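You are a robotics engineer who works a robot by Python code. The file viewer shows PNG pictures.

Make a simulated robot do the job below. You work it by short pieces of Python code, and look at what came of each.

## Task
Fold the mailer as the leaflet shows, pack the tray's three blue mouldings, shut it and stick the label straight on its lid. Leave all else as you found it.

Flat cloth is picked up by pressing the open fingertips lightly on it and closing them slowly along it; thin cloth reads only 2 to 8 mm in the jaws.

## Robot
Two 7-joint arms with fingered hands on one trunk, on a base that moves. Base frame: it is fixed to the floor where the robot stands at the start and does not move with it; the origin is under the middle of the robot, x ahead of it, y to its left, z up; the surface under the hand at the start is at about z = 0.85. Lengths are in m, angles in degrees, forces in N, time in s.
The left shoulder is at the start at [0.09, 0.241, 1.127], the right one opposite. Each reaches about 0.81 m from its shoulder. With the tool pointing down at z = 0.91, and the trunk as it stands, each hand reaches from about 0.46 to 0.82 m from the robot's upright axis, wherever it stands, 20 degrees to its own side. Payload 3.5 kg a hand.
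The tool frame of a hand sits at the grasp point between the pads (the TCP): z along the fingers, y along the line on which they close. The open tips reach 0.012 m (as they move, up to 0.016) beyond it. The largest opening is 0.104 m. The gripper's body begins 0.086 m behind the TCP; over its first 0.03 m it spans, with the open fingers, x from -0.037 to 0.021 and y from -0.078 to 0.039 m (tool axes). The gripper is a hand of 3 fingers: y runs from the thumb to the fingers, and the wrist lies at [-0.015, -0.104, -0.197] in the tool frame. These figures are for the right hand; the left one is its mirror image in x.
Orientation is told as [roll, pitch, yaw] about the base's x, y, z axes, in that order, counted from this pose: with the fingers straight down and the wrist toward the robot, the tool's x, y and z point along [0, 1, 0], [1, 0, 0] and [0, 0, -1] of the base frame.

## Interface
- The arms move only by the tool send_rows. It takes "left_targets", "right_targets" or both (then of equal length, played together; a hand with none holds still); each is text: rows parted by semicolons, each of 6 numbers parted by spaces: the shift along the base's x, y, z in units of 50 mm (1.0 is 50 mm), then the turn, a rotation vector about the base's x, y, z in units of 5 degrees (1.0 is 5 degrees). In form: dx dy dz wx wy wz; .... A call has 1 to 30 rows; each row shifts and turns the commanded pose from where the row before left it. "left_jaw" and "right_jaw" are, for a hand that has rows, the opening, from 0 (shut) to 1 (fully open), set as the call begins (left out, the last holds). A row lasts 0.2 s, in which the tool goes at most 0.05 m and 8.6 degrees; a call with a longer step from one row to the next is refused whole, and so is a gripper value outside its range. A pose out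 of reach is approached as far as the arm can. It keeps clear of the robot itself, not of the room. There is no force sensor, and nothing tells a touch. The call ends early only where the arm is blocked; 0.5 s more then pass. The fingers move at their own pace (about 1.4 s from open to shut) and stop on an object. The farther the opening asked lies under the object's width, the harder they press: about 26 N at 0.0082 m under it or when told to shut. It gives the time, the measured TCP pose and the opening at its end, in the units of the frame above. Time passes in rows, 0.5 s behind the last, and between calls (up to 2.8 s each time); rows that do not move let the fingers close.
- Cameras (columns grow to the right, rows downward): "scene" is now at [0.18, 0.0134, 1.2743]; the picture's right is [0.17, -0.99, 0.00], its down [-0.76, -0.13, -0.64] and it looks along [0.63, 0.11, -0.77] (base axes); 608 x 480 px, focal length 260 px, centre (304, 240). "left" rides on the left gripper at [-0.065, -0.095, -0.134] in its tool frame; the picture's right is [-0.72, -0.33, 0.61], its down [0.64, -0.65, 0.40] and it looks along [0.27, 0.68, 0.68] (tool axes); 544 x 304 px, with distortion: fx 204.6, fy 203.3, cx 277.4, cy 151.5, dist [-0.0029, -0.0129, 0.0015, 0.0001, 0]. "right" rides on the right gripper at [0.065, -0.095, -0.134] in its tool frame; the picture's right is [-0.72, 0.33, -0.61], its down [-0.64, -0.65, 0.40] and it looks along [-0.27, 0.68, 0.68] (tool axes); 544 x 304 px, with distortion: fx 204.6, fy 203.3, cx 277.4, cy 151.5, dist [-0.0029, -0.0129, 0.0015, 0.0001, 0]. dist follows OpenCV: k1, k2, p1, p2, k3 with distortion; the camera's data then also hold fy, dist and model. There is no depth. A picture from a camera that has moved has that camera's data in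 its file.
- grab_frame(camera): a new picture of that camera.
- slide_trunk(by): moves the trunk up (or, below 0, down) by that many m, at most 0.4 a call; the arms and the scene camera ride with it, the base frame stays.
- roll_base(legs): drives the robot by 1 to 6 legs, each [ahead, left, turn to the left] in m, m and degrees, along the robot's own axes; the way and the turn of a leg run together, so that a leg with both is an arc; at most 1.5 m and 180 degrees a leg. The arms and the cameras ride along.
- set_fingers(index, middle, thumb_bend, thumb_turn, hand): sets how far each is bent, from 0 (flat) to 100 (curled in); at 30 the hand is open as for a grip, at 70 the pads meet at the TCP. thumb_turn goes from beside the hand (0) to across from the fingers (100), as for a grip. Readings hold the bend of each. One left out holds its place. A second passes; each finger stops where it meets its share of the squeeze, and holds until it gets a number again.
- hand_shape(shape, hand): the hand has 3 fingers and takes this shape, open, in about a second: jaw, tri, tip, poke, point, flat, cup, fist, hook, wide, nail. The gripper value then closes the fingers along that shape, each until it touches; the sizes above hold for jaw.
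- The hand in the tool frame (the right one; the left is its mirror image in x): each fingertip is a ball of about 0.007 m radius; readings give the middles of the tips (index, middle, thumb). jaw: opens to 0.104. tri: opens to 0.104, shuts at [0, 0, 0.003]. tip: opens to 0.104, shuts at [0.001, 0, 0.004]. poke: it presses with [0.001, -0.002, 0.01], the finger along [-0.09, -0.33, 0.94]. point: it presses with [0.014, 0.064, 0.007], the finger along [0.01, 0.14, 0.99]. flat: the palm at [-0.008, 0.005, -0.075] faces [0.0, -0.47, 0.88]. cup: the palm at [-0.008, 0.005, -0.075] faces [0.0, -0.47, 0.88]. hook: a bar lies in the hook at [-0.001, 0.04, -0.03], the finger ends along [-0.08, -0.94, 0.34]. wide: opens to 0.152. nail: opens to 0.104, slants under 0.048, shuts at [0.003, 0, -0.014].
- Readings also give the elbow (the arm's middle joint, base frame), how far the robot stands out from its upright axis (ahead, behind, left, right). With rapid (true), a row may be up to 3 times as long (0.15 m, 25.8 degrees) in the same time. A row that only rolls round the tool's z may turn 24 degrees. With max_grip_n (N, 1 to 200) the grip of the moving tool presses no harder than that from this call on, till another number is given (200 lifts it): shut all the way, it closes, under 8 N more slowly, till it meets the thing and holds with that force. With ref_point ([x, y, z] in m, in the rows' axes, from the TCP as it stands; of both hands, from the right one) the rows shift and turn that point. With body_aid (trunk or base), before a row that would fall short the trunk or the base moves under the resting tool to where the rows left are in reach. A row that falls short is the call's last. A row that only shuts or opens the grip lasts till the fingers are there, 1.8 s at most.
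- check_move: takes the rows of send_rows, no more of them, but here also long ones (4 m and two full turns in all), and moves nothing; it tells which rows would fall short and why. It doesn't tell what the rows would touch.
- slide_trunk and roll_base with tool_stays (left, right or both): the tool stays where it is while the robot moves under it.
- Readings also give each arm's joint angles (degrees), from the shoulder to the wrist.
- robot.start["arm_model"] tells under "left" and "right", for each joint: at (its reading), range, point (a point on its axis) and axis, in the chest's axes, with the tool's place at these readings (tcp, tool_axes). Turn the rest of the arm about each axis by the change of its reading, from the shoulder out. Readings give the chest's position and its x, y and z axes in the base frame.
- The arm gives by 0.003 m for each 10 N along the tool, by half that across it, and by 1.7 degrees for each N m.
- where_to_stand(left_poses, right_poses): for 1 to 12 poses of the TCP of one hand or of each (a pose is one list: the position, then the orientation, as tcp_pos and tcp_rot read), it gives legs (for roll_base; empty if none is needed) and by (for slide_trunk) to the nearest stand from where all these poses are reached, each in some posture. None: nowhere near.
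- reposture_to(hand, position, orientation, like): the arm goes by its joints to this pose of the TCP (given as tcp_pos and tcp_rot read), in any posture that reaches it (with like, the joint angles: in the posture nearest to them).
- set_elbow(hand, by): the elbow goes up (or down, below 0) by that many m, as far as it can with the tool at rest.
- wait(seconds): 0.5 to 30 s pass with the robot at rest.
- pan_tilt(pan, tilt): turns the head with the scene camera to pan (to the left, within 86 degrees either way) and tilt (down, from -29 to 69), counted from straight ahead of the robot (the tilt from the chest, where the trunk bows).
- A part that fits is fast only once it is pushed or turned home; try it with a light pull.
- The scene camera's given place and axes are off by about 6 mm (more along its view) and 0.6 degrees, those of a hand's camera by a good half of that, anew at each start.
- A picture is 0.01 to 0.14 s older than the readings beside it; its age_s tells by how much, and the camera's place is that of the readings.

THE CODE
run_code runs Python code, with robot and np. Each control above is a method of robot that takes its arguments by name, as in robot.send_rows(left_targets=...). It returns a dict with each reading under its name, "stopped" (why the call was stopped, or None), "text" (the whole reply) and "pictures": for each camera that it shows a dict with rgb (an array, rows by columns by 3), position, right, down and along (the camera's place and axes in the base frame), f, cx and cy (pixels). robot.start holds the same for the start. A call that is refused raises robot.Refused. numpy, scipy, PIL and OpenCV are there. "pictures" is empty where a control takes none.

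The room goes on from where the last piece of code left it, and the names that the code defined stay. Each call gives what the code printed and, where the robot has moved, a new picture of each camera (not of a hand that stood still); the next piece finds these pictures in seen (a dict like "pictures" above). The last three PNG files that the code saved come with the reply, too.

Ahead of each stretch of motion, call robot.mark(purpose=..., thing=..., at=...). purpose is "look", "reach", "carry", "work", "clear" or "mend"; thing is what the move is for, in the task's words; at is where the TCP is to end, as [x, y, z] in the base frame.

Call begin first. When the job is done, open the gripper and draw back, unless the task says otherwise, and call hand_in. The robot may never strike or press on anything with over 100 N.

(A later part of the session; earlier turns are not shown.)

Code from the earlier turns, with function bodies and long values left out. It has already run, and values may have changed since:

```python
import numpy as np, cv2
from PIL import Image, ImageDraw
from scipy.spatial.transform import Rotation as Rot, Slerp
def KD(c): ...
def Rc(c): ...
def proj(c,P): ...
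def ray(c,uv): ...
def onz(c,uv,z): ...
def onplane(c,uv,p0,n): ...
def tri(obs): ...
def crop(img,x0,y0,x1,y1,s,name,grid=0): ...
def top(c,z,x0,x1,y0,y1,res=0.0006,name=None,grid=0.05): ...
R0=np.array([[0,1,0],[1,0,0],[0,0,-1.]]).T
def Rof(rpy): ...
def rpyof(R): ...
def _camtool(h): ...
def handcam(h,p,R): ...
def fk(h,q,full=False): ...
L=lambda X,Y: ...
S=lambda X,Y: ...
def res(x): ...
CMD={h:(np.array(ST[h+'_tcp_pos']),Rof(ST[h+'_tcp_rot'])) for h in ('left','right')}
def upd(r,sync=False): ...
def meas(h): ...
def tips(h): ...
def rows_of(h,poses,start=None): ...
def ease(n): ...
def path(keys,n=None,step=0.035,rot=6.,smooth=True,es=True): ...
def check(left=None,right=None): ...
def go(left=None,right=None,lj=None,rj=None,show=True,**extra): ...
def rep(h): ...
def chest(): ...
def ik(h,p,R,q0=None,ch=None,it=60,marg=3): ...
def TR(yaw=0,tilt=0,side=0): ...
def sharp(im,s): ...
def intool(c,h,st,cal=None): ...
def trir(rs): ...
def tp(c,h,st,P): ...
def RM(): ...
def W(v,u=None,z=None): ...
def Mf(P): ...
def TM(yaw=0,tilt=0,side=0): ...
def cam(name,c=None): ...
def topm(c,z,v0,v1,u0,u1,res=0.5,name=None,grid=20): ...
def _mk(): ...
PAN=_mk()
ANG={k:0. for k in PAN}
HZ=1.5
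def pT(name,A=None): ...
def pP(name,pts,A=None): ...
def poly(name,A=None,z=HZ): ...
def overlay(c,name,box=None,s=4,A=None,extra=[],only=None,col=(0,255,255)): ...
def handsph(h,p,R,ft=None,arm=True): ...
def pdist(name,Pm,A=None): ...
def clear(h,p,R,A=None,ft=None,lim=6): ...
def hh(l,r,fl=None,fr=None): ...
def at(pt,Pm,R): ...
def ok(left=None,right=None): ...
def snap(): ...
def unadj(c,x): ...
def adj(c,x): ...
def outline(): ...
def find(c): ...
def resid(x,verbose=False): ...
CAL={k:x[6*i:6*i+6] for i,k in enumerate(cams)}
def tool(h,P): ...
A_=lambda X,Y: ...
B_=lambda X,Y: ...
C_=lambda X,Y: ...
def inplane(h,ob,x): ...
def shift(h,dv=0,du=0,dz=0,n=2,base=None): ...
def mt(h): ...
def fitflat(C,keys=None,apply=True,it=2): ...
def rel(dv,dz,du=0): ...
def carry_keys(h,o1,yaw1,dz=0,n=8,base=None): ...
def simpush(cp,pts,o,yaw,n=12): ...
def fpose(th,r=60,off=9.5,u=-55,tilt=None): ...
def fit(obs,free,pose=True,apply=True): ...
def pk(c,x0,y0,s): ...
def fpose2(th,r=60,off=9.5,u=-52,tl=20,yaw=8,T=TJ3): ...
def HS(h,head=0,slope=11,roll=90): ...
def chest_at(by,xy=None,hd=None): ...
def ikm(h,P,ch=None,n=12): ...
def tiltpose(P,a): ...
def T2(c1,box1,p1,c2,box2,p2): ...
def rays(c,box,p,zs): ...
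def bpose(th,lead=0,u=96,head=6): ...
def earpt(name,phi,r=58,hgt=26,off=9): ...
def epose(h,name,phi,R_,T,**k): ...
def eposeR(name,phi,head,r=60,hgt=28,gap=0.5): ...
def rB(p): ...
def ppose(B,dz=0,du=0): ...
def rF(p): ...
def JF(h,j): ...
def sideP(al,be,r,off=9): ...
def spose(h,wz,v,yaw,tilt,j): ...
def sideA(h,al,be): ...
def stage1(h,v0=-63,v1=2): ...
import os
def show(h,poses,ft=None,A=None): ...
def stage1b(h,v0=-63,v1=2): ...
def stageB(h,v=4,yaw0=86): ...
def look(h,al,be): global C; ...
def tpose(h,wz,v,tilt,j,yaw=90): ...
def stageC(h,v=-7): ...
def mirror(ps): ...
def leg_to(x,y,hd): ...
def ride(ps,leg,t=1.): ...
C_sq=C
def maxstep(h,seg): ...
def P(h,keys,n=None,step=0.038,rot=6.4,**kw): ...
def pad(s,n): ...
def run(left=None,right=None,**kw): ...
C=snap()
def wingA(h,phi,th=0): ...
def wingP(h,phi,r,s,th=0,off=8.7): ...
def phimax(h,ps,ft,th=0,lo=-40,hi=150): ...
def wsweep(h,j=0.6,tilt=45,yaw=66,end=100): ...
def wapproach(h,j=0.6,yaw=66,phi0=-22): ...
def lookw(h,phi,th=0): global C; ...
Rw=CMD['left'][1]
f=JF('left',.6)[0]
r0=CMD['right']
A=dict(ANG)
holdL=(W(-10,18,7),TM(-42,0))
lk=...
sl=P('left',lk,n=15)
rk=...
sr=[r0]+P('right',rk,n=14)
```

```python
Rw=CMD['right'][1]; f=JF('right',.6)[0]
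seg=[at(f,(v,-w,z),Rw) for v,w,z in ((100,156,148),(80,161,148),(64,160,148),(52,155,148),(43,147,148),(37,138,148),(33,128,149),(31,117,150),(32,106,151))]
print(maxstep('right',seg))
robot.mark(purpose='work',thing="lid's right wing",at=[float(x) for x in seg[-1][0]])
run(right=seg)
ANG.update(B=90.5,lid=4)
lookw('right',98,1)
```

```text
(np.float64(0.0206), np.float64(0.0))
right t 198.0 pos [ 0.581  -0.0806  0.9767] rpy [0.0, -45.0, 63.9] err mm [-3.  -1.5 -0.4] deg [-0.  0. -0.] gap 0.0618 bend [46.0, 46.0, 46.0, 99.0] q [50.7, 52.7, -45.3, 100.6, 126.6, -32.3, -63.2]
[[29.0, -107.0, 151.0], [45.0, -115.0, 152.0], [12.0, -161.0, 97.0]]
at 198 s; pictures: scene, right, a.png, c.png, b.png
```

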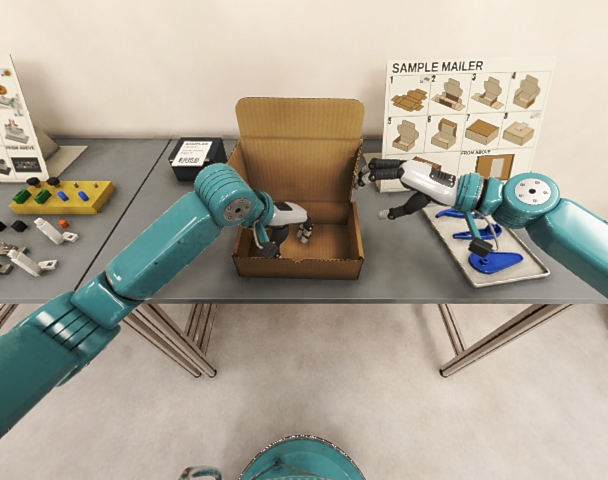

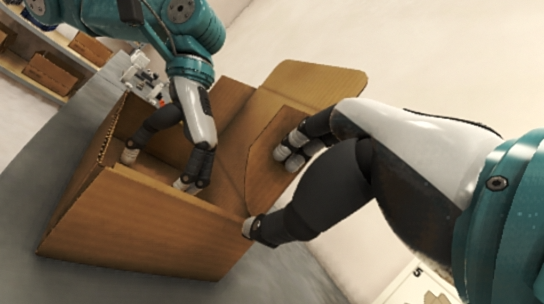

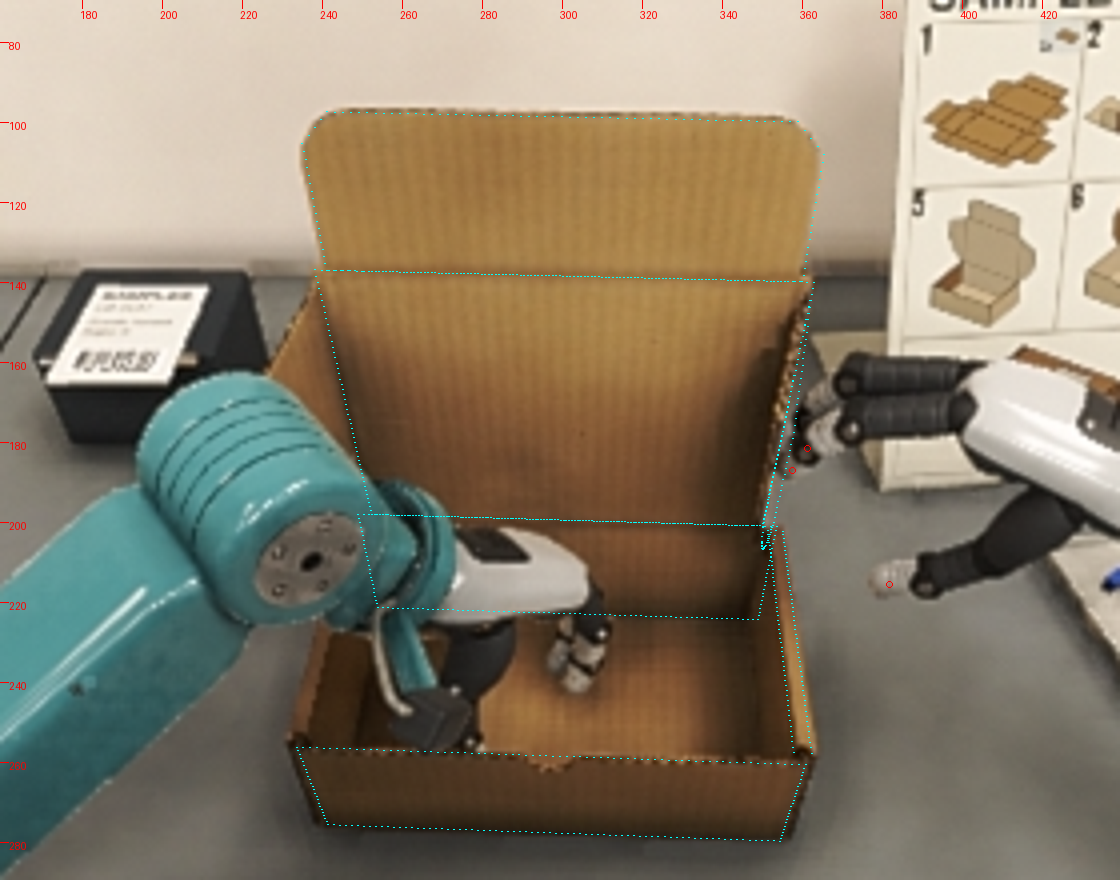

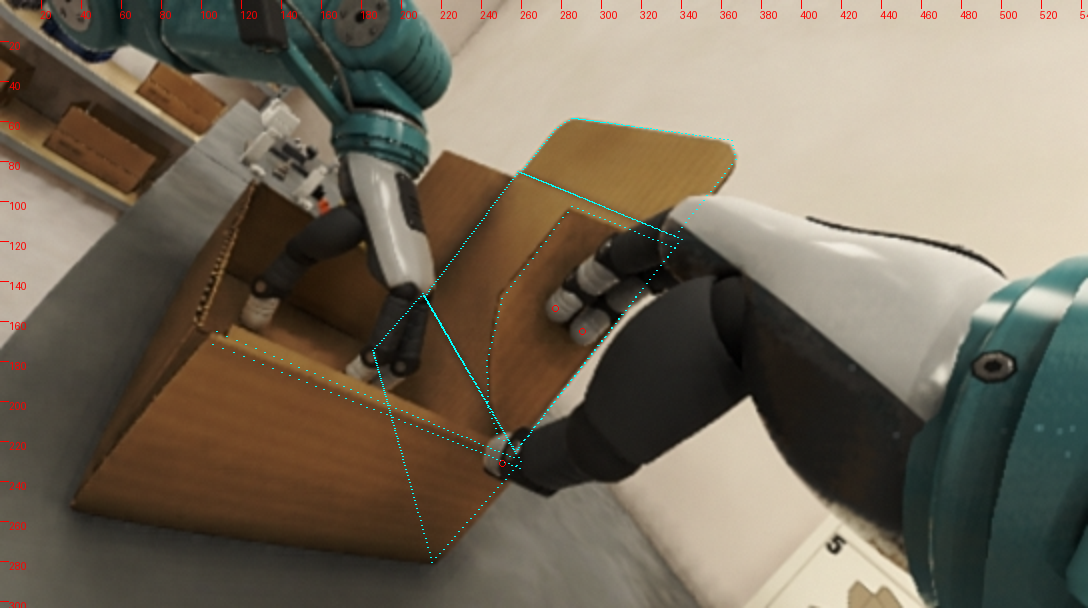

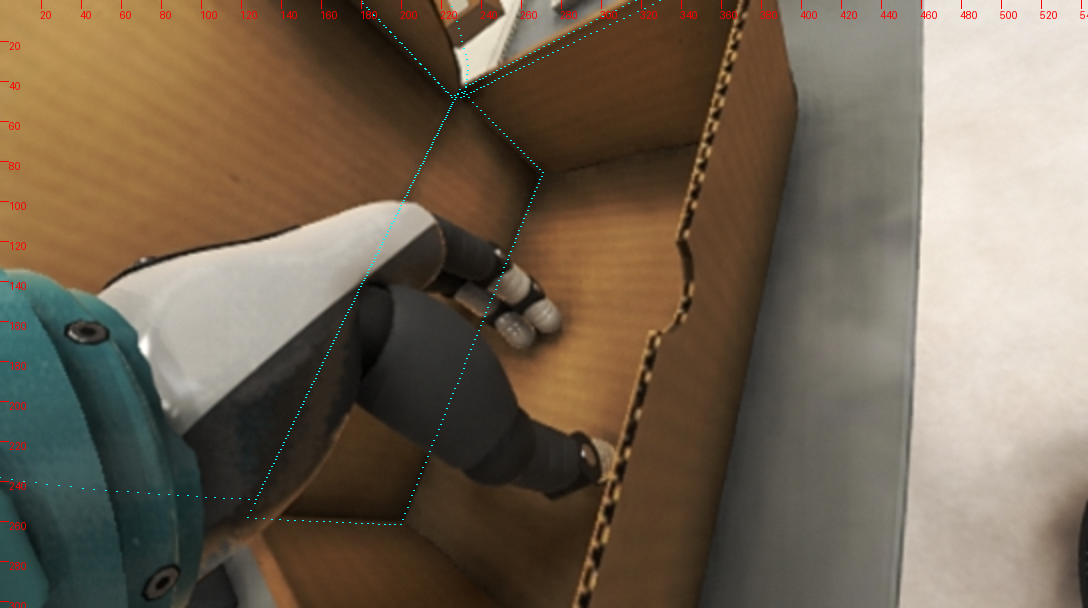

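```python
c=C_sq['scene']
crop(c['rgb'],405,185,565,300,7,'a.png',20)
top(c,0.8503+0.008,0.45,0.75,-0.48,-0.22,res=0.0003,name='b.png',grid=0.02)
print(os.listdir('pics')[-10:], len(os.listdir('pics')))
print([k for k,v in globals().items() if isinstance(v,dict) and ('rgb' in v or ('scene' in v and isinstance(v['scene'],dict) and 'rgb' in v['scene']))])
```

```text
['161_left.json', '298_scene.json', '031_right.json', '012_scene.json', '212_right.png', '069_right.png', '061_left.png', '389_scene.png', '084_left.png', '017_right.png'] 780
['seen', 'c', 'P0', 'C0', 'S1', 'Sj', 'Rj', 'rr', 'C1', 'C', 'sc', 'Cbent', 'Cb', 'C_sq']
at 198 s; pictures: a.png, b.png
```

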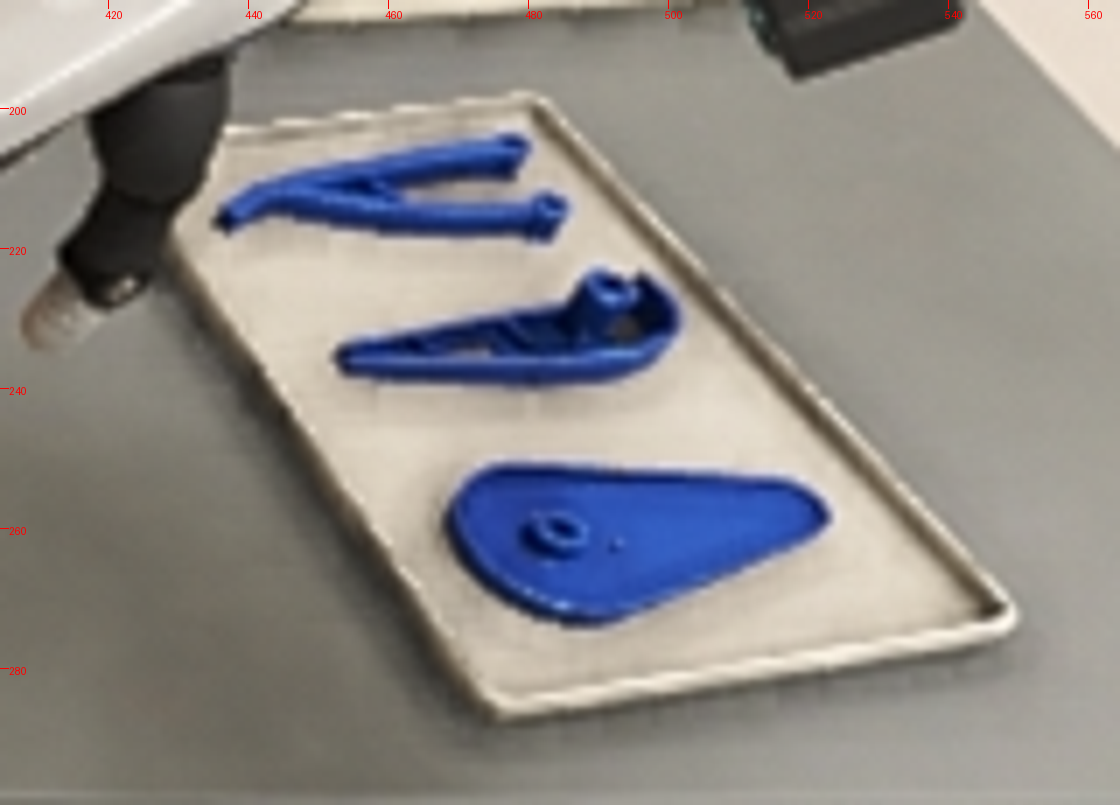

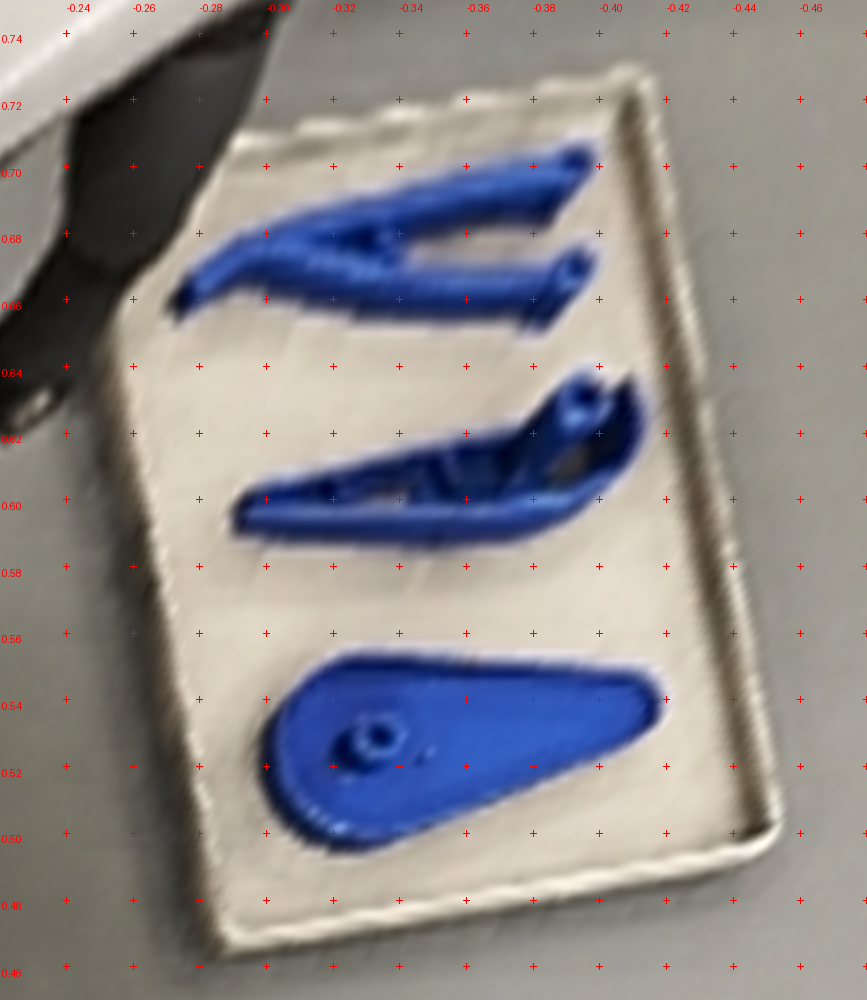

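```python
import json,glob
def loadpic(fn):
    d=json.load(open(fn.replace('.png','.json'))); name=fn.split('_')[-1][:-4]
    c=dict(robot.start['pictures'][name]); c.update({k:(np.array(v) if isinstance(v,list) else v) for k,v in d.items() if k in('position','right','down','along')}); c['rgb']=np.array(Image.open(fn).convert('RGB')); return adj(c,CAL[name])
print(json.load(open('pics/161_left.json')))
def bluem(rgb):
    a=rgb.astype(int); return (a[...,2]-a[...,0]>35)&(a[...,2]-a[...,1]>20)
res=[]
for fn in sorted(glob.glob('pics/*.png')):
    c=loadpic(fn); m=bluem(c['rgb']); row=[]
    for x,y in ((0.675,-0.335),(0.60,-0.36),(0.527,-0.35)):
        uv=proj(c,np.array([x,y,0.86])); d=np.linalg.norm(c['position']-[x,y,0.86]); rad=int(c['f']*0.03/d)+1
        if 0<=uv[0]<m.shape[1] and 0<=uv[1]<m.shape[0]:
            u,v=int(uv[0]),int(uv[1]); row.append(int(m[max(0,v-rad):v+rad,max(0,u-rad):u+rad].sum()))
        else: row.append(0)
    res.append((fn,row,np.round(c['position'],2).tolist()))
seenpos=set()
for fn,row,p in sorted(res,key=lambda t:-sum(t[1])):
    if tuple(p) in seenpos or sum(row)<100: continue
    seenpos.add(tuple(p)); print(fn,row,p)
```

```text
{'position': [0.6486, 0.3646, 1.0035], 'right': [-0.6299, -0.2758, 0.7261], 'down': [-0.7302, 0.5288, -0.4326], 'along': [-0.2647, -0.8027, -0.5345], 'f': 204.6, 'cx': 277.4, 'cy': 151.5, 'fy': 203.3, 'dist': [-0.0029, -0.0129, 0.0015, 0.0001, 0], 'model': 'radial', 'age_s': 0.016}
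pics/001_scene.png [222, 290, 565] [0.18, 0.01, 1.27]
pics/000_right.png [45, 276, 679] [0.46, -0.11, 1.2]
pics/302_scene.png [202, 246, 478] [0.21, 0.05, 1.3]
pics/383_scene.png [187, 238, 474] [0.2, 0.05, 1.3]
pics/111_scene.png [175, 217, 393] [0.23, 0.19, 1.3]
pics/018_right.png [336, 361, 0] [0.31, -0.11, 1.06]
pics/052_scene.png [150, 199, 317] [0.2, 0.2, 1.37]
pics/147_scene.png [180, 0, 389] [0.23, 0.19, 1.31]
pics/024_right.png [267, 230, 0] [0.33, 0.06, 1.06]
pics/063_right.png [162, 256, 0] [0.24, 0.06, 0.91]
pics/024_scene.png [150, 201, 18] [0.21, 0.2, 1.36]
pics/086_right.png [335, 0, 0] [0.4, 0.07, 1.04]
pics/235_left.png [196, 121, 0] [0.4, 0.18, 1.0]
pics/090_right.png [307, 0, 0] [0.35, 0.06, 1.03]
pics/029_left.png [165, 140, 0] [0.56, 0.22, 1.02]
pics/095_right.png [304, 0, 0] [0.33, 0.05, 1.0]
pics/106_right.png [298, 0, 0] [0.34, 0.05, 1.01]
pics/313_left.png [32, 50, 215] [0.35, 0.26, 1.11]
pics/225_left.png [159, 126, 0] [0.39, 0.18, 1.0]
pics/031_right.png [0, 247, 0] [0.32, 0.17, 0.98]
pics/132_right.png [0, 0, 224] [0.33, 0.19, 1.12]
pics/114_left.png [98, 122, 0] [0.5, 0.37, 1.09]
pics/005_scene.png [209, 0, 0] [0.19, 0.0, 1.28]
pics/356_left.png [0, 37, 144] [0.5, 0.28, 1.01]
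pics/104_left.png [168, 0, 0] [0.48, 0.18, 0.99]
pics/061_left.png [166, 0, 0] [0.47, 0.19, 1.0]
pics/096_left.png [165, 0, 0] [0.48, 0.18, 1.0]
pics/040_left.png [155, 0, 0] [0.55, 0.21, 1.0]
pics/171_left.png [78, 77, 0] [0.56, 0.38, 1.04]
pics/177_left.png [74, 55, 23] [0.54, 0.37, 1.04]
pics/165_left.png [79, 71, 0] [0.59, 0.37, 1.05]
pics/187_left.png [0, 125, 25] [0.52, 0.33, 1.06]
pics/053_left.png [144, 0, 0] [0.55, 0.22, 1.0]
pics/197_left.png [0, 129, 0] [0.45, 0.33, 1.06]
pics/191_left.png [0, 103, 16] [0.52, 0.39, 1.06]
pics/206_left.png [0, 112, 0] [0.45, 0.39, 1.06]
pics/331_left.png [0, 0, 109] [0.42, 0.26, 1.03]
at 198 s; pictures: none, as the robot has not moved
```

```python
V={k:loadpic('pics/%s.png'%k) for k in ('001_scene','000_right','018_right','063_right','111_scene','024_right')}
BOX={}
def cropto(k,name,pts,m=12,S=1000):
    c=V[k]; uv=proj(c,np.array(pts)); x0,y0=np.maximum(uv.min(0)-m,0).astype(int); x1,y1=np.minimum(uv.max(0)+m,c['rgb'].shape[1::-1]).astype(int)
    s=int(S/max(x1-x0,y1-y0)); crop(c['rgb'],x0,y0,x1,y1,s,name,10); BOX[k]=(x0,y0,s); print(k,x0,y0,x1,y1,s)
pts=[(0.5,-0.3,0.855),(0.53,-0.42,0.86),(0.70,-0.39,0.88),(0.66,-0.27,0.86),(0.62,-0.41,0.88)]
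cropto('000_right','a.png',pts); cropto('018_right','b.png',pts); cropto('063_right','c.png',pts)
```

```text
000_right 223 192 324 304 8
018_right 316 220 411 304 10
063_right 367 234 485 304 8
at 198 s; pictures: a.png, b.png, c.png
```

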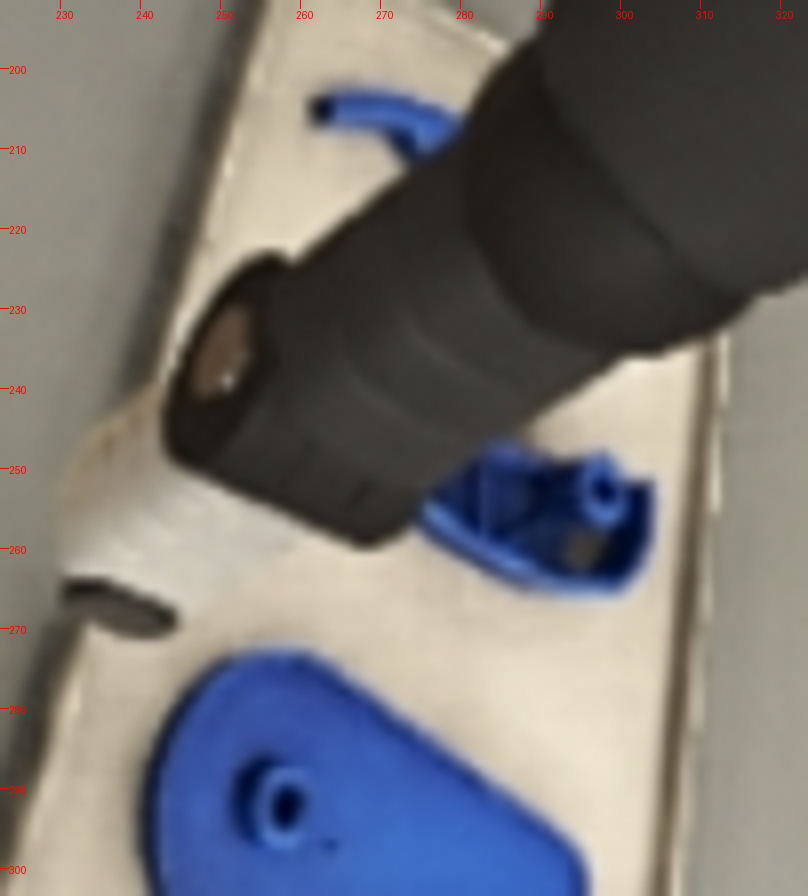

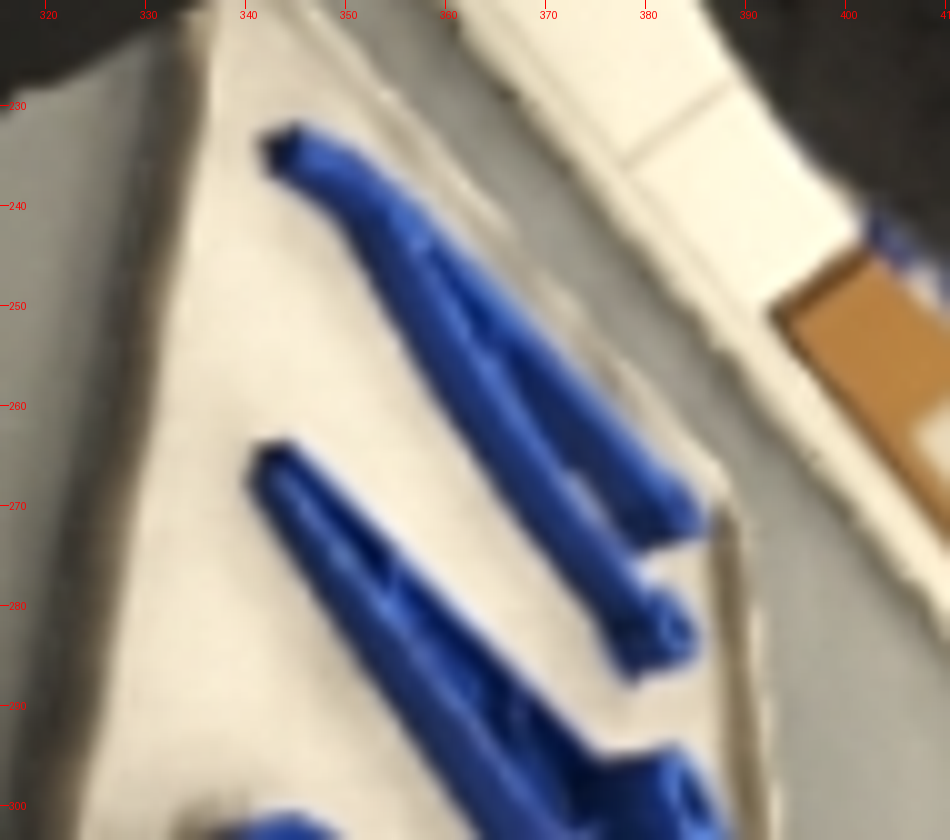

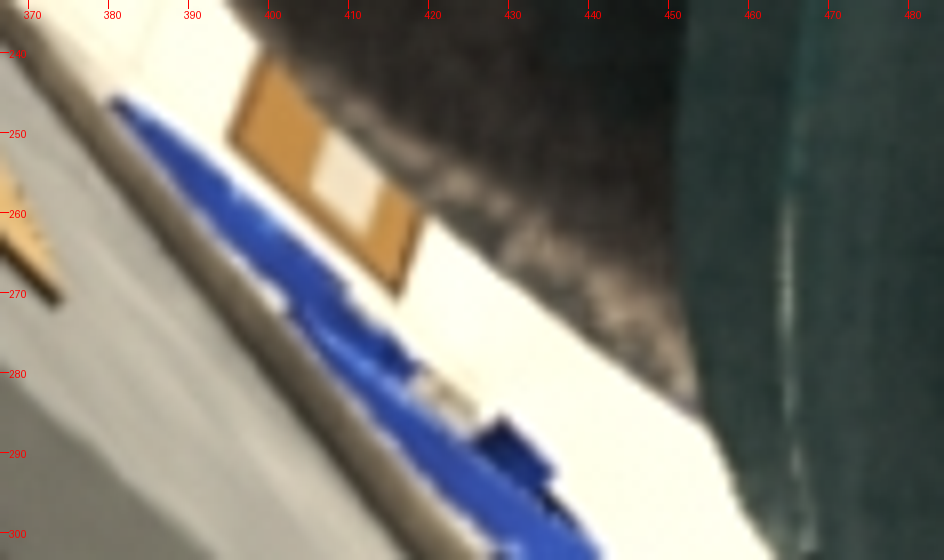

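```python
def px(c,x0,y0,s): return lambda X,Y:(c,np.array([x0+X/s-.5,y0+Y/s-.5]))
a=px(C_sq['scene'],405,185,7); b=px(V['000_right'],223,192,8); d=px(V['018_right'],316,220,10)
for nm,ob in (('tear boss',[a(558,530),b(285,805)]),('hook boss',[a(612,288),b(603,488),d(688,795)]),('hook tip',[a(345,352),d(272,460)]),('fork tip',[a(228,218),b(325,108),d(280,150)]),('near eye',[a(551,206),d(675,625)]),('far eye',[a(511,146),d(682,510)]),('tear hole',[a(617,545),b(331,846)]),('hook end',[a(640,275),b(652,482)])):
    Pp,rs=tri(ob); print(nm,np.round(Pp,4),'h',round((Pp[2]-0.8503)*1000,1),rs)
ims=[top(c,0.8503+0.012,0.48,0.72,-0.44,-0.25,res=0.0004,name='t.png',grid=0.02) is None or np.array(Image.open('t.png')) for c in (V['001_scene'],V['000_right'],V['018_right'],V['111_scene'])]
Image.fromarray(np.vstack([np.hstack(ims[:2]),np.hstack(ims[2:])])).save('a.png'); os.remove('t.png')
```

```text
tear boss [ 0.524  -0.3271  0.8649] h 14.6 [array([0.2, 0. ]), array([-0.2, -0.2])]
hook boss [ 0.6146 -0.3782  0.8747] h 24.4 [array([-0.4, -0.2]), array([-0.1,  0.1]), array([0.2, 0.6])]
hook tip [ 0.6034 -0.2965  0.8542] h 3.9 [array([-0.3,  0. ]), array([0.4, 0.3])]
fork tip [ 0.6619 -0.2755  0.8575] h 7.2 [array([-0.4,  0.2]), array([0.2, 0. ]), array([0.4, 0.1])]
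near eye [ 0.6603 -0.3836  0.8666] h 16.3 [array([-0., -0.]), array([0., 0.])]
far eye [ 0.6916 -0.3842  0.8658] h 15.5 [array([0.3, 0. ]), array([-0.2, -0.2])]
tear hole [ 0.5229 -0.3461  0.8591] h 8.8 [array([-0.4,  0. ]), array([0.3, 0.3])]
hook end [ 0.6283 -0.4     0.866 ] h 15.7 [array([ 0.2, -0. ]), array([-0.1, -0.1])]
at 198 s; pictures: a.png
```

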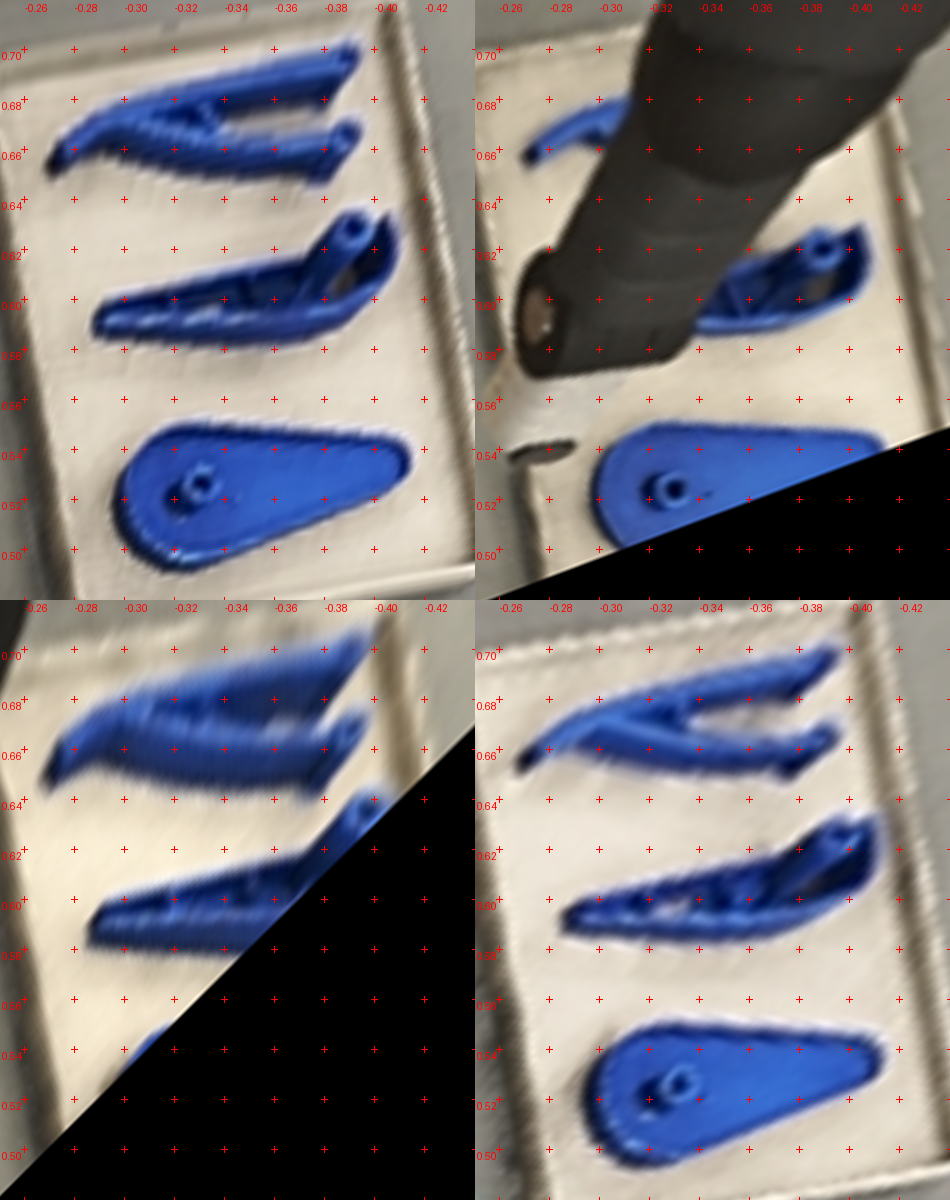

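```python
ANG.update(B=90.5,lid=4,wL=66,wR=68,tuck=-2)
def circ(c,r,n=14): return [(c[0]+r*np.cos(a),c[1]+r*np.sin(a)) for a in np.linspace(0,2*np.pi,n,endpoint=False)]
hull=lambda p:cv2.convexHull((np.array(p)*1000).astype(np.float32))[:,0]/1000
PARTS={'tear':dict(out=hull(circ((0.5235,-0.325),0.0275)+circ((0.537,-0.404),0.0105)),g=(0.5255,-0.337),yaw=9.7,w=52),
 'hook':dict(out=np.array([(0.594,-0.290),(0.601,-0.290),(0.613,-0.360),(0.622,-0.372),(0.630,-0.402),(0.615,-0.405),(0.600,-0.392),(0.591,-0.370),(0.590,-0.330)]),g=(0.601,-0.350),yaw=5,w=22),
 'fork':dict(out=np.array([(0.656,-0.272),(0.662,-0.270),(0.676,-0.293),(0.697,-0.386),(0.690,-0.390),(0.657,-0.389),(0.654,-0.382),(0.657,-0.330),(0.663,-0.295)]),g=(0.6715,-0.335),yaw=5,w=30)}
def r2(a): a=np.radians(a); return np.array([[np.cos(a),-np.sin(a)],[np.sin(a),np.cos(a)]])
def placed(k,x):
    p=PARTS[k]; return ((p['out']-p['g'])*1000)@r2(x[2]-p['yaw']).T+x[:2]
def dens(p,st=6):
    return np.vstack([np.linspace(a,b,max(2,int(np.linalg.norm(b-a)/st)),endpoint=False) for a,b in zip(p,np.roll(p,-1,0))])
def sd(poly_,pts): c_=poly_.astype(np.float32); return np.array([-cv2.pointPolygonTest(c_,(float(a),float(b)),True) for a,b in pts])
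# panel sample cloud for fast clearance
from scipy.spatial import cKDTree
def cloud(A=None,names=('F','B','lid','tuck','wL','wR','iL','iR','sL','sR','oL','oR'),st=2.5):
    out=[]
    for k in names:
        pl=np.array(PAN[k][3],float); g=np.stack(np.meshgrid(np.arange(pl[:,0].min(),pl[:,0].max(),st),np.arange(pl[:,1].min(),pl[:,1].max(),st)),-1).reshape(-1,2)
        g=np.vstack([g[sd(pl,g)<=0],dens(pl,st)]); out.append(pP(k,np.c_[g,np.full(len(g),HZ)],A))
    return cKDTree(np.vstack(out))
KT=cloud()
def toolsph(h,ft):
    S=handsph(h,np.zeros(3),np.eye(3),ft); return np.array([s[0] for s in S])*1000,np.array([s[1] for s in S])*1000,[s[2] for s in S]
TS={k:toolsph('right',JF('right',(p['w']+9)/104)) for k,p in PARTS.items()}
def hclear(k,x):
    c_,r_,_=TS[k]; R=TR(x[2]); q=c_@R.T+[x[0],x[1],15]
    return min((KT.query(q+[0,0,dz])[0]-r_-1.5).min() for dz in (0,20,40,60,85))
def score(X,order,verbose=False):
    X=X.reshape(3,3); pl=[placed(k,x) for k,x in zip(order,X)]; s=[]
    for i,(k,x) in enumerate(zip(order,X)):
        p=pl[i]; s+=[min(p[:,0].min()+66,75.5-p[:,0].max(),104-np.abs(p[:,1]).max()),hclear(k,x)]
        tp=(np.array(JF('right',(PARTS[k]['w']+9)/104))*1000@TR(x[2]).T)[:,:2]+x[:2]
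        for j in range(i): s+=[min(sd(pl[j],dens(p)).min(),sd(p,dens(pl[j])).min()),sd(pl[j],tp).min()-7+3]
    if verbose: print(np.round(s,1))
    s=np.array(s); return np.log(np.exp(-s/1.5).sum())*1.5
from scipy.optimize import minimize
import itertools,time
t0=time.time(); best=[]
for order in (('hook','fork','tear'),('tear','hook','fork'),('fork','hook','tear')):
  for slots in itertools.permutations([(0,48,80),(0,0,68),(-5,-45,50)]):
    if time.time()-t0>50: break
    o=minimize(score,np.array(slots,float).ravel(),args=(order,),method='Powell',options=dict(maxfev=500,xtol=0.5,ftol=0.02))
    best.append((o.fun,order,np.round(o.x.reshape(3,3))))
for b_ in sorted(best,key=lambda t:t[0])[:5]: print(round(b_[0],1),b_[1],b_[2].tolist()); score(b_[2].ravel(),b_[1],True)
print(len(best),time.time()-t0)
```

```text
-2.9 ('hook', 'fork', 'tear') [[1.0, 4.0, 63.0], [11.0, 50.0, 82.0], [-23.0, -49.0, 56.0]]
[12.4 10.4  6.7  4.2 13.5  5.6  5.6  6.2 19.7  5.6 59.5 48.3]
-2.1 ('hook', 'fork', 'tear') [[10.0, 53.0, 67.0], [5.0, 5.0, 63.0], [-25.0, -49.0, 53.0]]
[ 6.   4.7  9.4  8.3 20.4  4.1  3.7  7.8 66.8 54.4 19.3  5. ]
-1.1 ('hook', 'fork', 'tear') [[8.0, 53.0, 84.0], [-6.0, -54.0, 52.0], [11.0, 2.0, 39.0]]
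[10.8  3.5  2.6  6.5 70.9 67.2 11.2  4.7  3.7  7.   8.8  3.3]
3 52.78806924819946
at 198 s; pictures: none, as the robot has not moved
```

```python
from scipy.ndimage import distance_transform_edt, map_coordinates
# distance grid of the box
gx=np.arange(-200,130,2.5); gy=np.arange(-240,200,2.5); gz=np.arange(0,360,2.5)
occ=np.ones((len(gx),len(gy),len(gz)),bool); ii=np.round((KT.data-[gx[0],gy[0],gz[0]])/2.5).astype(int); okk=(ii>=0).all(1)&(ii<occ.shape).all(1); occ[tuple(ii[okk].T)]=False
DG=distance_transform_edt(occ)*2.5
def sdv(pl,pts):
    a=pl[None]; b=np.roll(pl,-1,0)[None]; p=pts[:,None]; e=b-a; t=np.clip(((p-a)*e).sum(-1)/(e*e).sum(-1),0,1)
    d=np.linalg.norm(p-a-t[...,None]*e,axis=-1).min(1)
    cr=((a[...,1]>p[...,1])!=(b[...,1]>p[...,1]))&(p[...,0]<a[...,0]+(p[...,1]-a[...,1])*e[...,0]/np.where(e[...,1]==0,1e-9,e[...,1]))
    return np.where(cr.sum(1)%2==1,-d,d)
LOC={k:((p['out']-p['g'])*1000)@r2(-p['yaw']).T for k,p in PARTS.items()}; LOCD={k:dens(v,10) for k,v in LOC.items()}
DZ=np.array([0,20,40,60,85.])
def hclear(k,x):
    c_,r_,_=TS[k]; q=c_@(Rot.from_euler('z',x[2],degrees=True).as_matrix()@R0).T+[x[0],x[1],15]; q=(q[None]+DZ[:,None,None]*[0,0,1]).reshape(-1,3)
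    return (map_coordinates(DG,((q-[gx[0],gy[0],gz[0]])/2.5).T,order=1,mode='nearest')-np.tile(r_,len(DZ))-1.5).min()
TP={k:(np.array(JF('right',(PARTS[k]['w']+9)/104))*1000@R0.T)[:,:2] for k in PARTS}
def score(X,order,verbose=False):
    X=X.reshape(3,3); Rr=[r2(x[2]).T for x in X]; pl=[LOC[k]@R+x[:2] for k,x,R in zip(order,X,Rr)]; pd=[LOCD[k]@R+x[:2] for k,x,R in zip(order,X,Rr)]; s=[]
    for i,(k,x) in enumerate(zip(order,X)):
        p=pl[i]; s+=[min(p[:,0].min()+68,75.5-p[:,0].max(),104-np.abs(p[:,1]).max()),hclear(k,x)]
        tp=TP[k]@Rr[i]+x[:2]
        for j in range(i): s+=[min(sdv(pl[j],pd[i]).min(),sdv(p,pd[j]).min()),sdv(pl[j],tp).min()-7+3]
    if verbose: print(np.round(s,1))
    s=np.array(s); return np.log(np.exp(-s/1.5).sum())*1.5
t0=time.time(); best=[]
for slots in itertools.permutations([(5,50,80),(0,0,65),(-18,-48,52)]):
  for order in (('hook','fork','tear'),('tear','hook','fork'),('fork','hook','tear')):
    if time.time()-t0>80: break
    S0=dict(zip(('hook','fork','tear'),slots))
    o=minimize(score,np.array([S0[k] for k in order],float).ravel(),args=(order,),method='Powell',options=dict(maxfev=900,xtol=0.3,ftol=0.005))
    best.append((o.fun,order,np.round(o.x.reshape(3,3))))
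best.sort(key=lambda t:t[0])
for b_ in best[:6]: print(round(b_[0],1),b_[1],b_[2].tolist()); score(b_[2].ravel(),b_[1],True)
print(len(best),time.time()-t0)
def drawlay(lays,name):
    I=Image.new('RGB',(1000,400*((len(lays)+1)//2)),'white'); d=ImageDraw.Draw(I)
    for n,(order,X) in enumerate(lays):
        T_=lambda p:(250+500*(n%2)-p[1]*2.1,200+400*(n//2)-p[0]*2.1)
        d.polygon([T_(p) for p in ((-75.5,-109.7),(75.5,-109.7),(75.5,109.7),(-75.5,109.7))],outline='black')
        for i,(k,x) in enumerate(zip(order,X)):
            d.polygon([T_(p) for p in LOC[k]@r2(x[2]).T+x[:2]],outline='blue'); d.text(T_(x),str(i+1),fill='red')
            for t in TP[k]@r2(x[2]).T+x[:2]: a,b=T_(t); d.ellipse([a-14,b-14,a+14,b+14],outline=['red','green','orange'][i])
    I.save(name)
drawlay([(b_[1],b_[2]) for b_ in best[:4]],'a.png')
```

```text
-6.1 ('fork', 'hook', 'tear') [[11.0, -17.0, 50.0], [-19.0, -58.0, 40.0], [6.0, 55.0, 37.0]]
[10.4 11.5  8.9 10.  14.6  8.2 12.3  7.8 10.1  9.3 62.3 45.8]
-5.3 ('hook', 'fork', 'tear') [[-20.0, -58.0, 39.0], [2.0, -10.0, 57.0], [8.0, 55.0, 40.0]]
[ 8.2  9.2 10.8 12.  21.1  8.2 12.4  6.7 62.9 46.1  8.9  8.7]
-3.9 ('tear', 'hook', 'fork') [[-25.0, -48.0, 55.0], [3.0, 51.0, 85.0], [14.0, 2.0, 52.0]]
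[ 5.7  7.6 10.7  5.9 59.1 46.4  6.8 10.1 22.8  6.5  8.5  7.8]
-3.6 ('tear', 'hook', 'fork') [[-12.0, 45.0, 90.0], [-22.0, -60.0, 39.0], [10.0, -24.0, 51.0]]
[ 9.   5.1  6.2  7.2 36.3 56.4 11.1  6.7  6.7 22.  13.7  6.6]
-3.5 ('fork', 'hook', 'tear') [[8.0, 49.0, 83.0], [9.0, -1.0, 58.0], [-25.0, -49.0, 55.0]]
[ 9.9  5.6  7.5  9.5 13.3  5.9  5.6  6.6 57.8 47.1 21.2  6.7]
-3.3 ('hook', 'fork', 'tear') [[7.0, 51.0, 84.0], [12.0, 2.0, 59.0], [-25.0, -48.0, 54.0]]
[11.8  5.   7.3  7.6 14.4  6.1  5.6  7.9 59.9 52.2 20.8  5.3]
18 40.31326222419739
at 198 s; pictures: a.png
```

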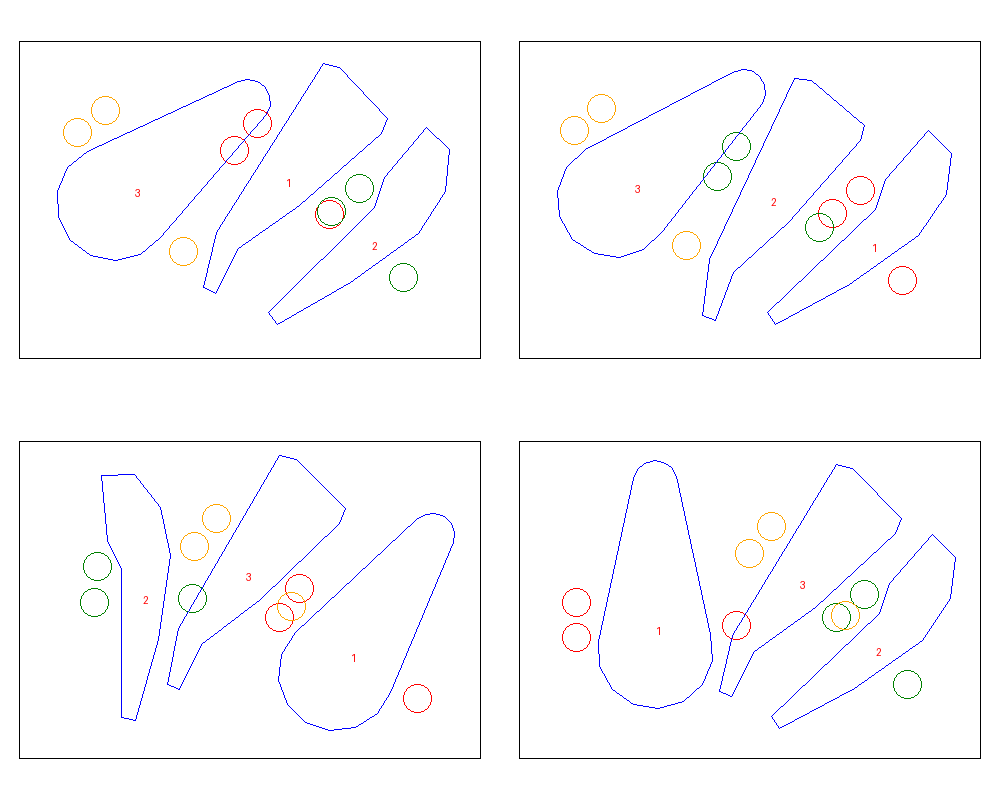

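```python
LAY={'fork':(11,-17,50),'hook':(-19,-58,40),'tear':(6,55,37)}
ZT=0.8503
def gpose(k,h=0.0155): p=PARTS[k]; return (np.array([p['g'][0],p['g'][1],ZT+h]),TR(p['yaw']))
f=JF('right',.6)[0]
pre_f=gpose('fork',0.06)
rk=[at(f,(26,-142,150),Rw),(np.array([0.60,-0.20,0.98]),TR(48,30)),(np.array([0.655,-0.305,0.955]),TR(16,7)),pre_f]
sr=P('right',rk,rot=6.6)
l0=CMD['left']
waitL=(W(-95,195,135),TM(-55,30))
lk=[(l0[0]+[0,0,0.035],l0[1]),(W(-14,24,100),TM(-43,2)),(W(-48,100,128),TM(-48,16)),waitL]
sl=[l0]+P('left',lk,n=len(sr)-2)
print(len(sl),len(sr)); show('right',sr,JF('right',.5)); show('left',sl,JF('left',.6))
print(ok(pad(sl,len(sr)),sr+[gpose('fork')]))
```

```text
12 13
[ 0.578 -0.101  0.976] [ -0. -45.  64.] tips [[26, -131, 147], [41, -138, 147], [12, -178, 100]] {'wR': ('indextip', -2.8)}
[ 0.577 -0.125  0.976] [  0. -44.  62.] tips [[26, -155, 146], [42, -162, 146], [10, -202, 100]] {}
[ 0.582 -0.15   0.977] [  1. -40.  58.] tips [[34, -180, 145], [49, -188, 145], [13, -228, 103]] {}
[ 0.59  -0.176  0.979] [  1. -35.  53.] tips [[47, -205, 144], [61, -214, 144], [20, -253, 107]] {}
[ 0.6   -0.201  0.98 ] [  0. -30.  48.] tips [[61, -230, 143], [74, -241, 143], [28, -278, 110]] {}
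[ 0.61  -0.225  0.979] [  1. -25.  41.] tips [[76, -254, 139], [87, -267, 139], [35, -300, 111]] {}
[ 0.622 -0.247  0.976] [  2. -21.  34.] tips [[91, -278, 133], [101, -292, 133], [44, -320, 111]] {}
[ 0.633 -0.267  0.97 ] [  2. -16.  28.] tips [[106, -300, 126], [115, -315, 125], [54, -338, 108]] {}
[ 0.644 -0.285  0.964] [  1. -12.  22.] tips [[120, -321, 116], [127, -336, 116], [63, -353, 104]] {}
[ 0.653 -0.302  0.957] [ 0. -8. 17.] tips [[132, -339, 107], [138, -355, 107], [71, -367, 99]] {}
[ 0.661 -0.316  0.944] [ 0. -5. 12.] tips [[141, -356, 93], [146, -372, 93], [78, -378, 88]] {}
[ 0.667 -0.327  0.926] [ 0. -2.  8.] tips [[149, -369, 73], [152, -385, 73], [84, -386, 71]] {}
[ 0.672 -0.335  0.91 ] [0. 0. 5.] tips [[154, -378, 56], [156, -395, 56], [88, -393, 57]] {}
[0.554 0.076 0.857] [  0.   0. -44.] tips [[14, -12, 3], [26, 1, 3], [-39, 44, 4]] {'base': ('indextip', -7.0), 'table': ('indextip', -4.0)}
[0.554 0.076 0.873] [  0.   0. -44.] tips [[14, -12, 19], [26, 1, 19], [-39, 44, 20]] {}
[0.554 0.076 0.895] [ -0.  -0. -44.] tips [[14, -12, 41], [26, 1, 41], [-39, 44, 42]] {}
[0.553 0.078 0.925] [ -0.  -1. -45.] tips [[13, -11, 71], [24, 2, 71], [-40, 46, 71]] {}
[0.55  0.082 0.951] [ -0.  -2. -45.] tips [[10, -6, 98], [21, 6, 98], [-43, 51, 96]] {}
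[0.542 0.102 0.965] [ -0.  -7. -47.] tips [[0, 13, 116], [12, 25, 116], [-51, 71, 107]] {}
[0.528 0.138 0.975] [ -0. -13. -49.] tips [[-17, 47, 129], [-4, 59, 129], [-64, 107, 113]] {}
[0.515 0.17  0.98 ] [ -0. -18. -51.] tips [[-33, 78, 137], [-20, 89, 137], [-77, 138, 115]] {}
[0.503 0.197 0.982] [ -0. -22. -53.] tips [[-47, 105, 142], [-34, 116, 142], [-88, 165, 115]] {}
[0.492 0.221 0.984] [ -0. -25. -54.] tips [[-60, 129, 147], [-47, 139, 146], [-98, 188, 115]] {}
[0.483 0.241 0.985] [ -0. -28. -56.] tips [[-71, 148, 149], [-58, 158, 149], [-107, 207, 114]] {}
[0.476 0.256 0.985] [  0. -30. -57.] tips [[-80, 163, 151], [-66, 173, 151], [-114, 222, 113]] {}
Traceback (most recent call last):
  File "code117", line 13, in <module>
    print(ok(pad(sl,len(sr)),sr+[gpose('fork')]))
          ~~^^^^^^^^^^^^^^^^^^^^^^^^^^^^^^^^^^^^
Refused: give rows for one hand, or as many for the one as for the other
at 198 s; pictures: none, as the robot has not moved
```

```python
print(ok(right=sr+[gpose('fork')]))
robot.mark(purpose='reach',thing='blue moulding (forked)',at=[float(x) for x in gpose('fork')[0]])
run(sl,sr,rj=0.48)
def outl(k,z): p=PARTS[k]['out']; return np.c_[dens(p*1000,3)/1000,np.full(len(dens(p*1000,3)),ZT+z)]
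def lookp(k,z=0.012):
    global C
    C=snap(); c=C['right']; g=PARTS[k]['g']
    top(c,ZT+z,g[0]-0.06,g[0]+0.06,g[1]-0.08,g[1]+0.08,res=0.00016,name='a.png',grid=0.01)
    I=Image.open('a.png'); d=ImageDraw.Draw(I); T_=lambda p:((g[1]+0.08-p[1])/0.00016,(g[0]+0.06-p[0])/0.00016)
    d.polygon([T_(p) for p in PARTS[k]['out']],outline=(0,255,0))
    for t in tips('right'): a,b=T_(t); d.ellipse([a-44,b-44,a+44,b+44],outline=(255,255,0))
    I.save('a.png'); crop(c['rgb'],130,90,400,304,4,'b.png',20)
lookp('fork')
overlay(C['scene'],'c.png',box=(160,70,440,290),s=4,only=['B','lid','tuck','wL','wR','F','sL','sR'])
```

```text
True
left t 201.8 pos [0.4747 0.2562 0.9845] rpy [-0.1, -30.1, -56.9] err mm [-0.9  0.5 -0.8] deg [-0.1  0.   0.1] gap 0.0624 bend [46.0, 46.0, 46.0, 100.0] q [15.2, 49.9, 4.8, 127.5, 90.7, -60.3, -26.9]
right t 201.8 pos [ 0.6704 -0.3345  0.9102] rpy [-0.2, -0.2, 5.3] err mm [-1.1  0.5 -0.1] deg [-0.2 -0.2  0.3] gap 0.0504 bend [51.0, 51.0, 51.0, 100.0] q [78.2, 56.3, -66.9, 78.5, 67.1, -56.7, 17.3]
at 202 s; pictures: scene, right, left, a.png, b.png, c.png
```

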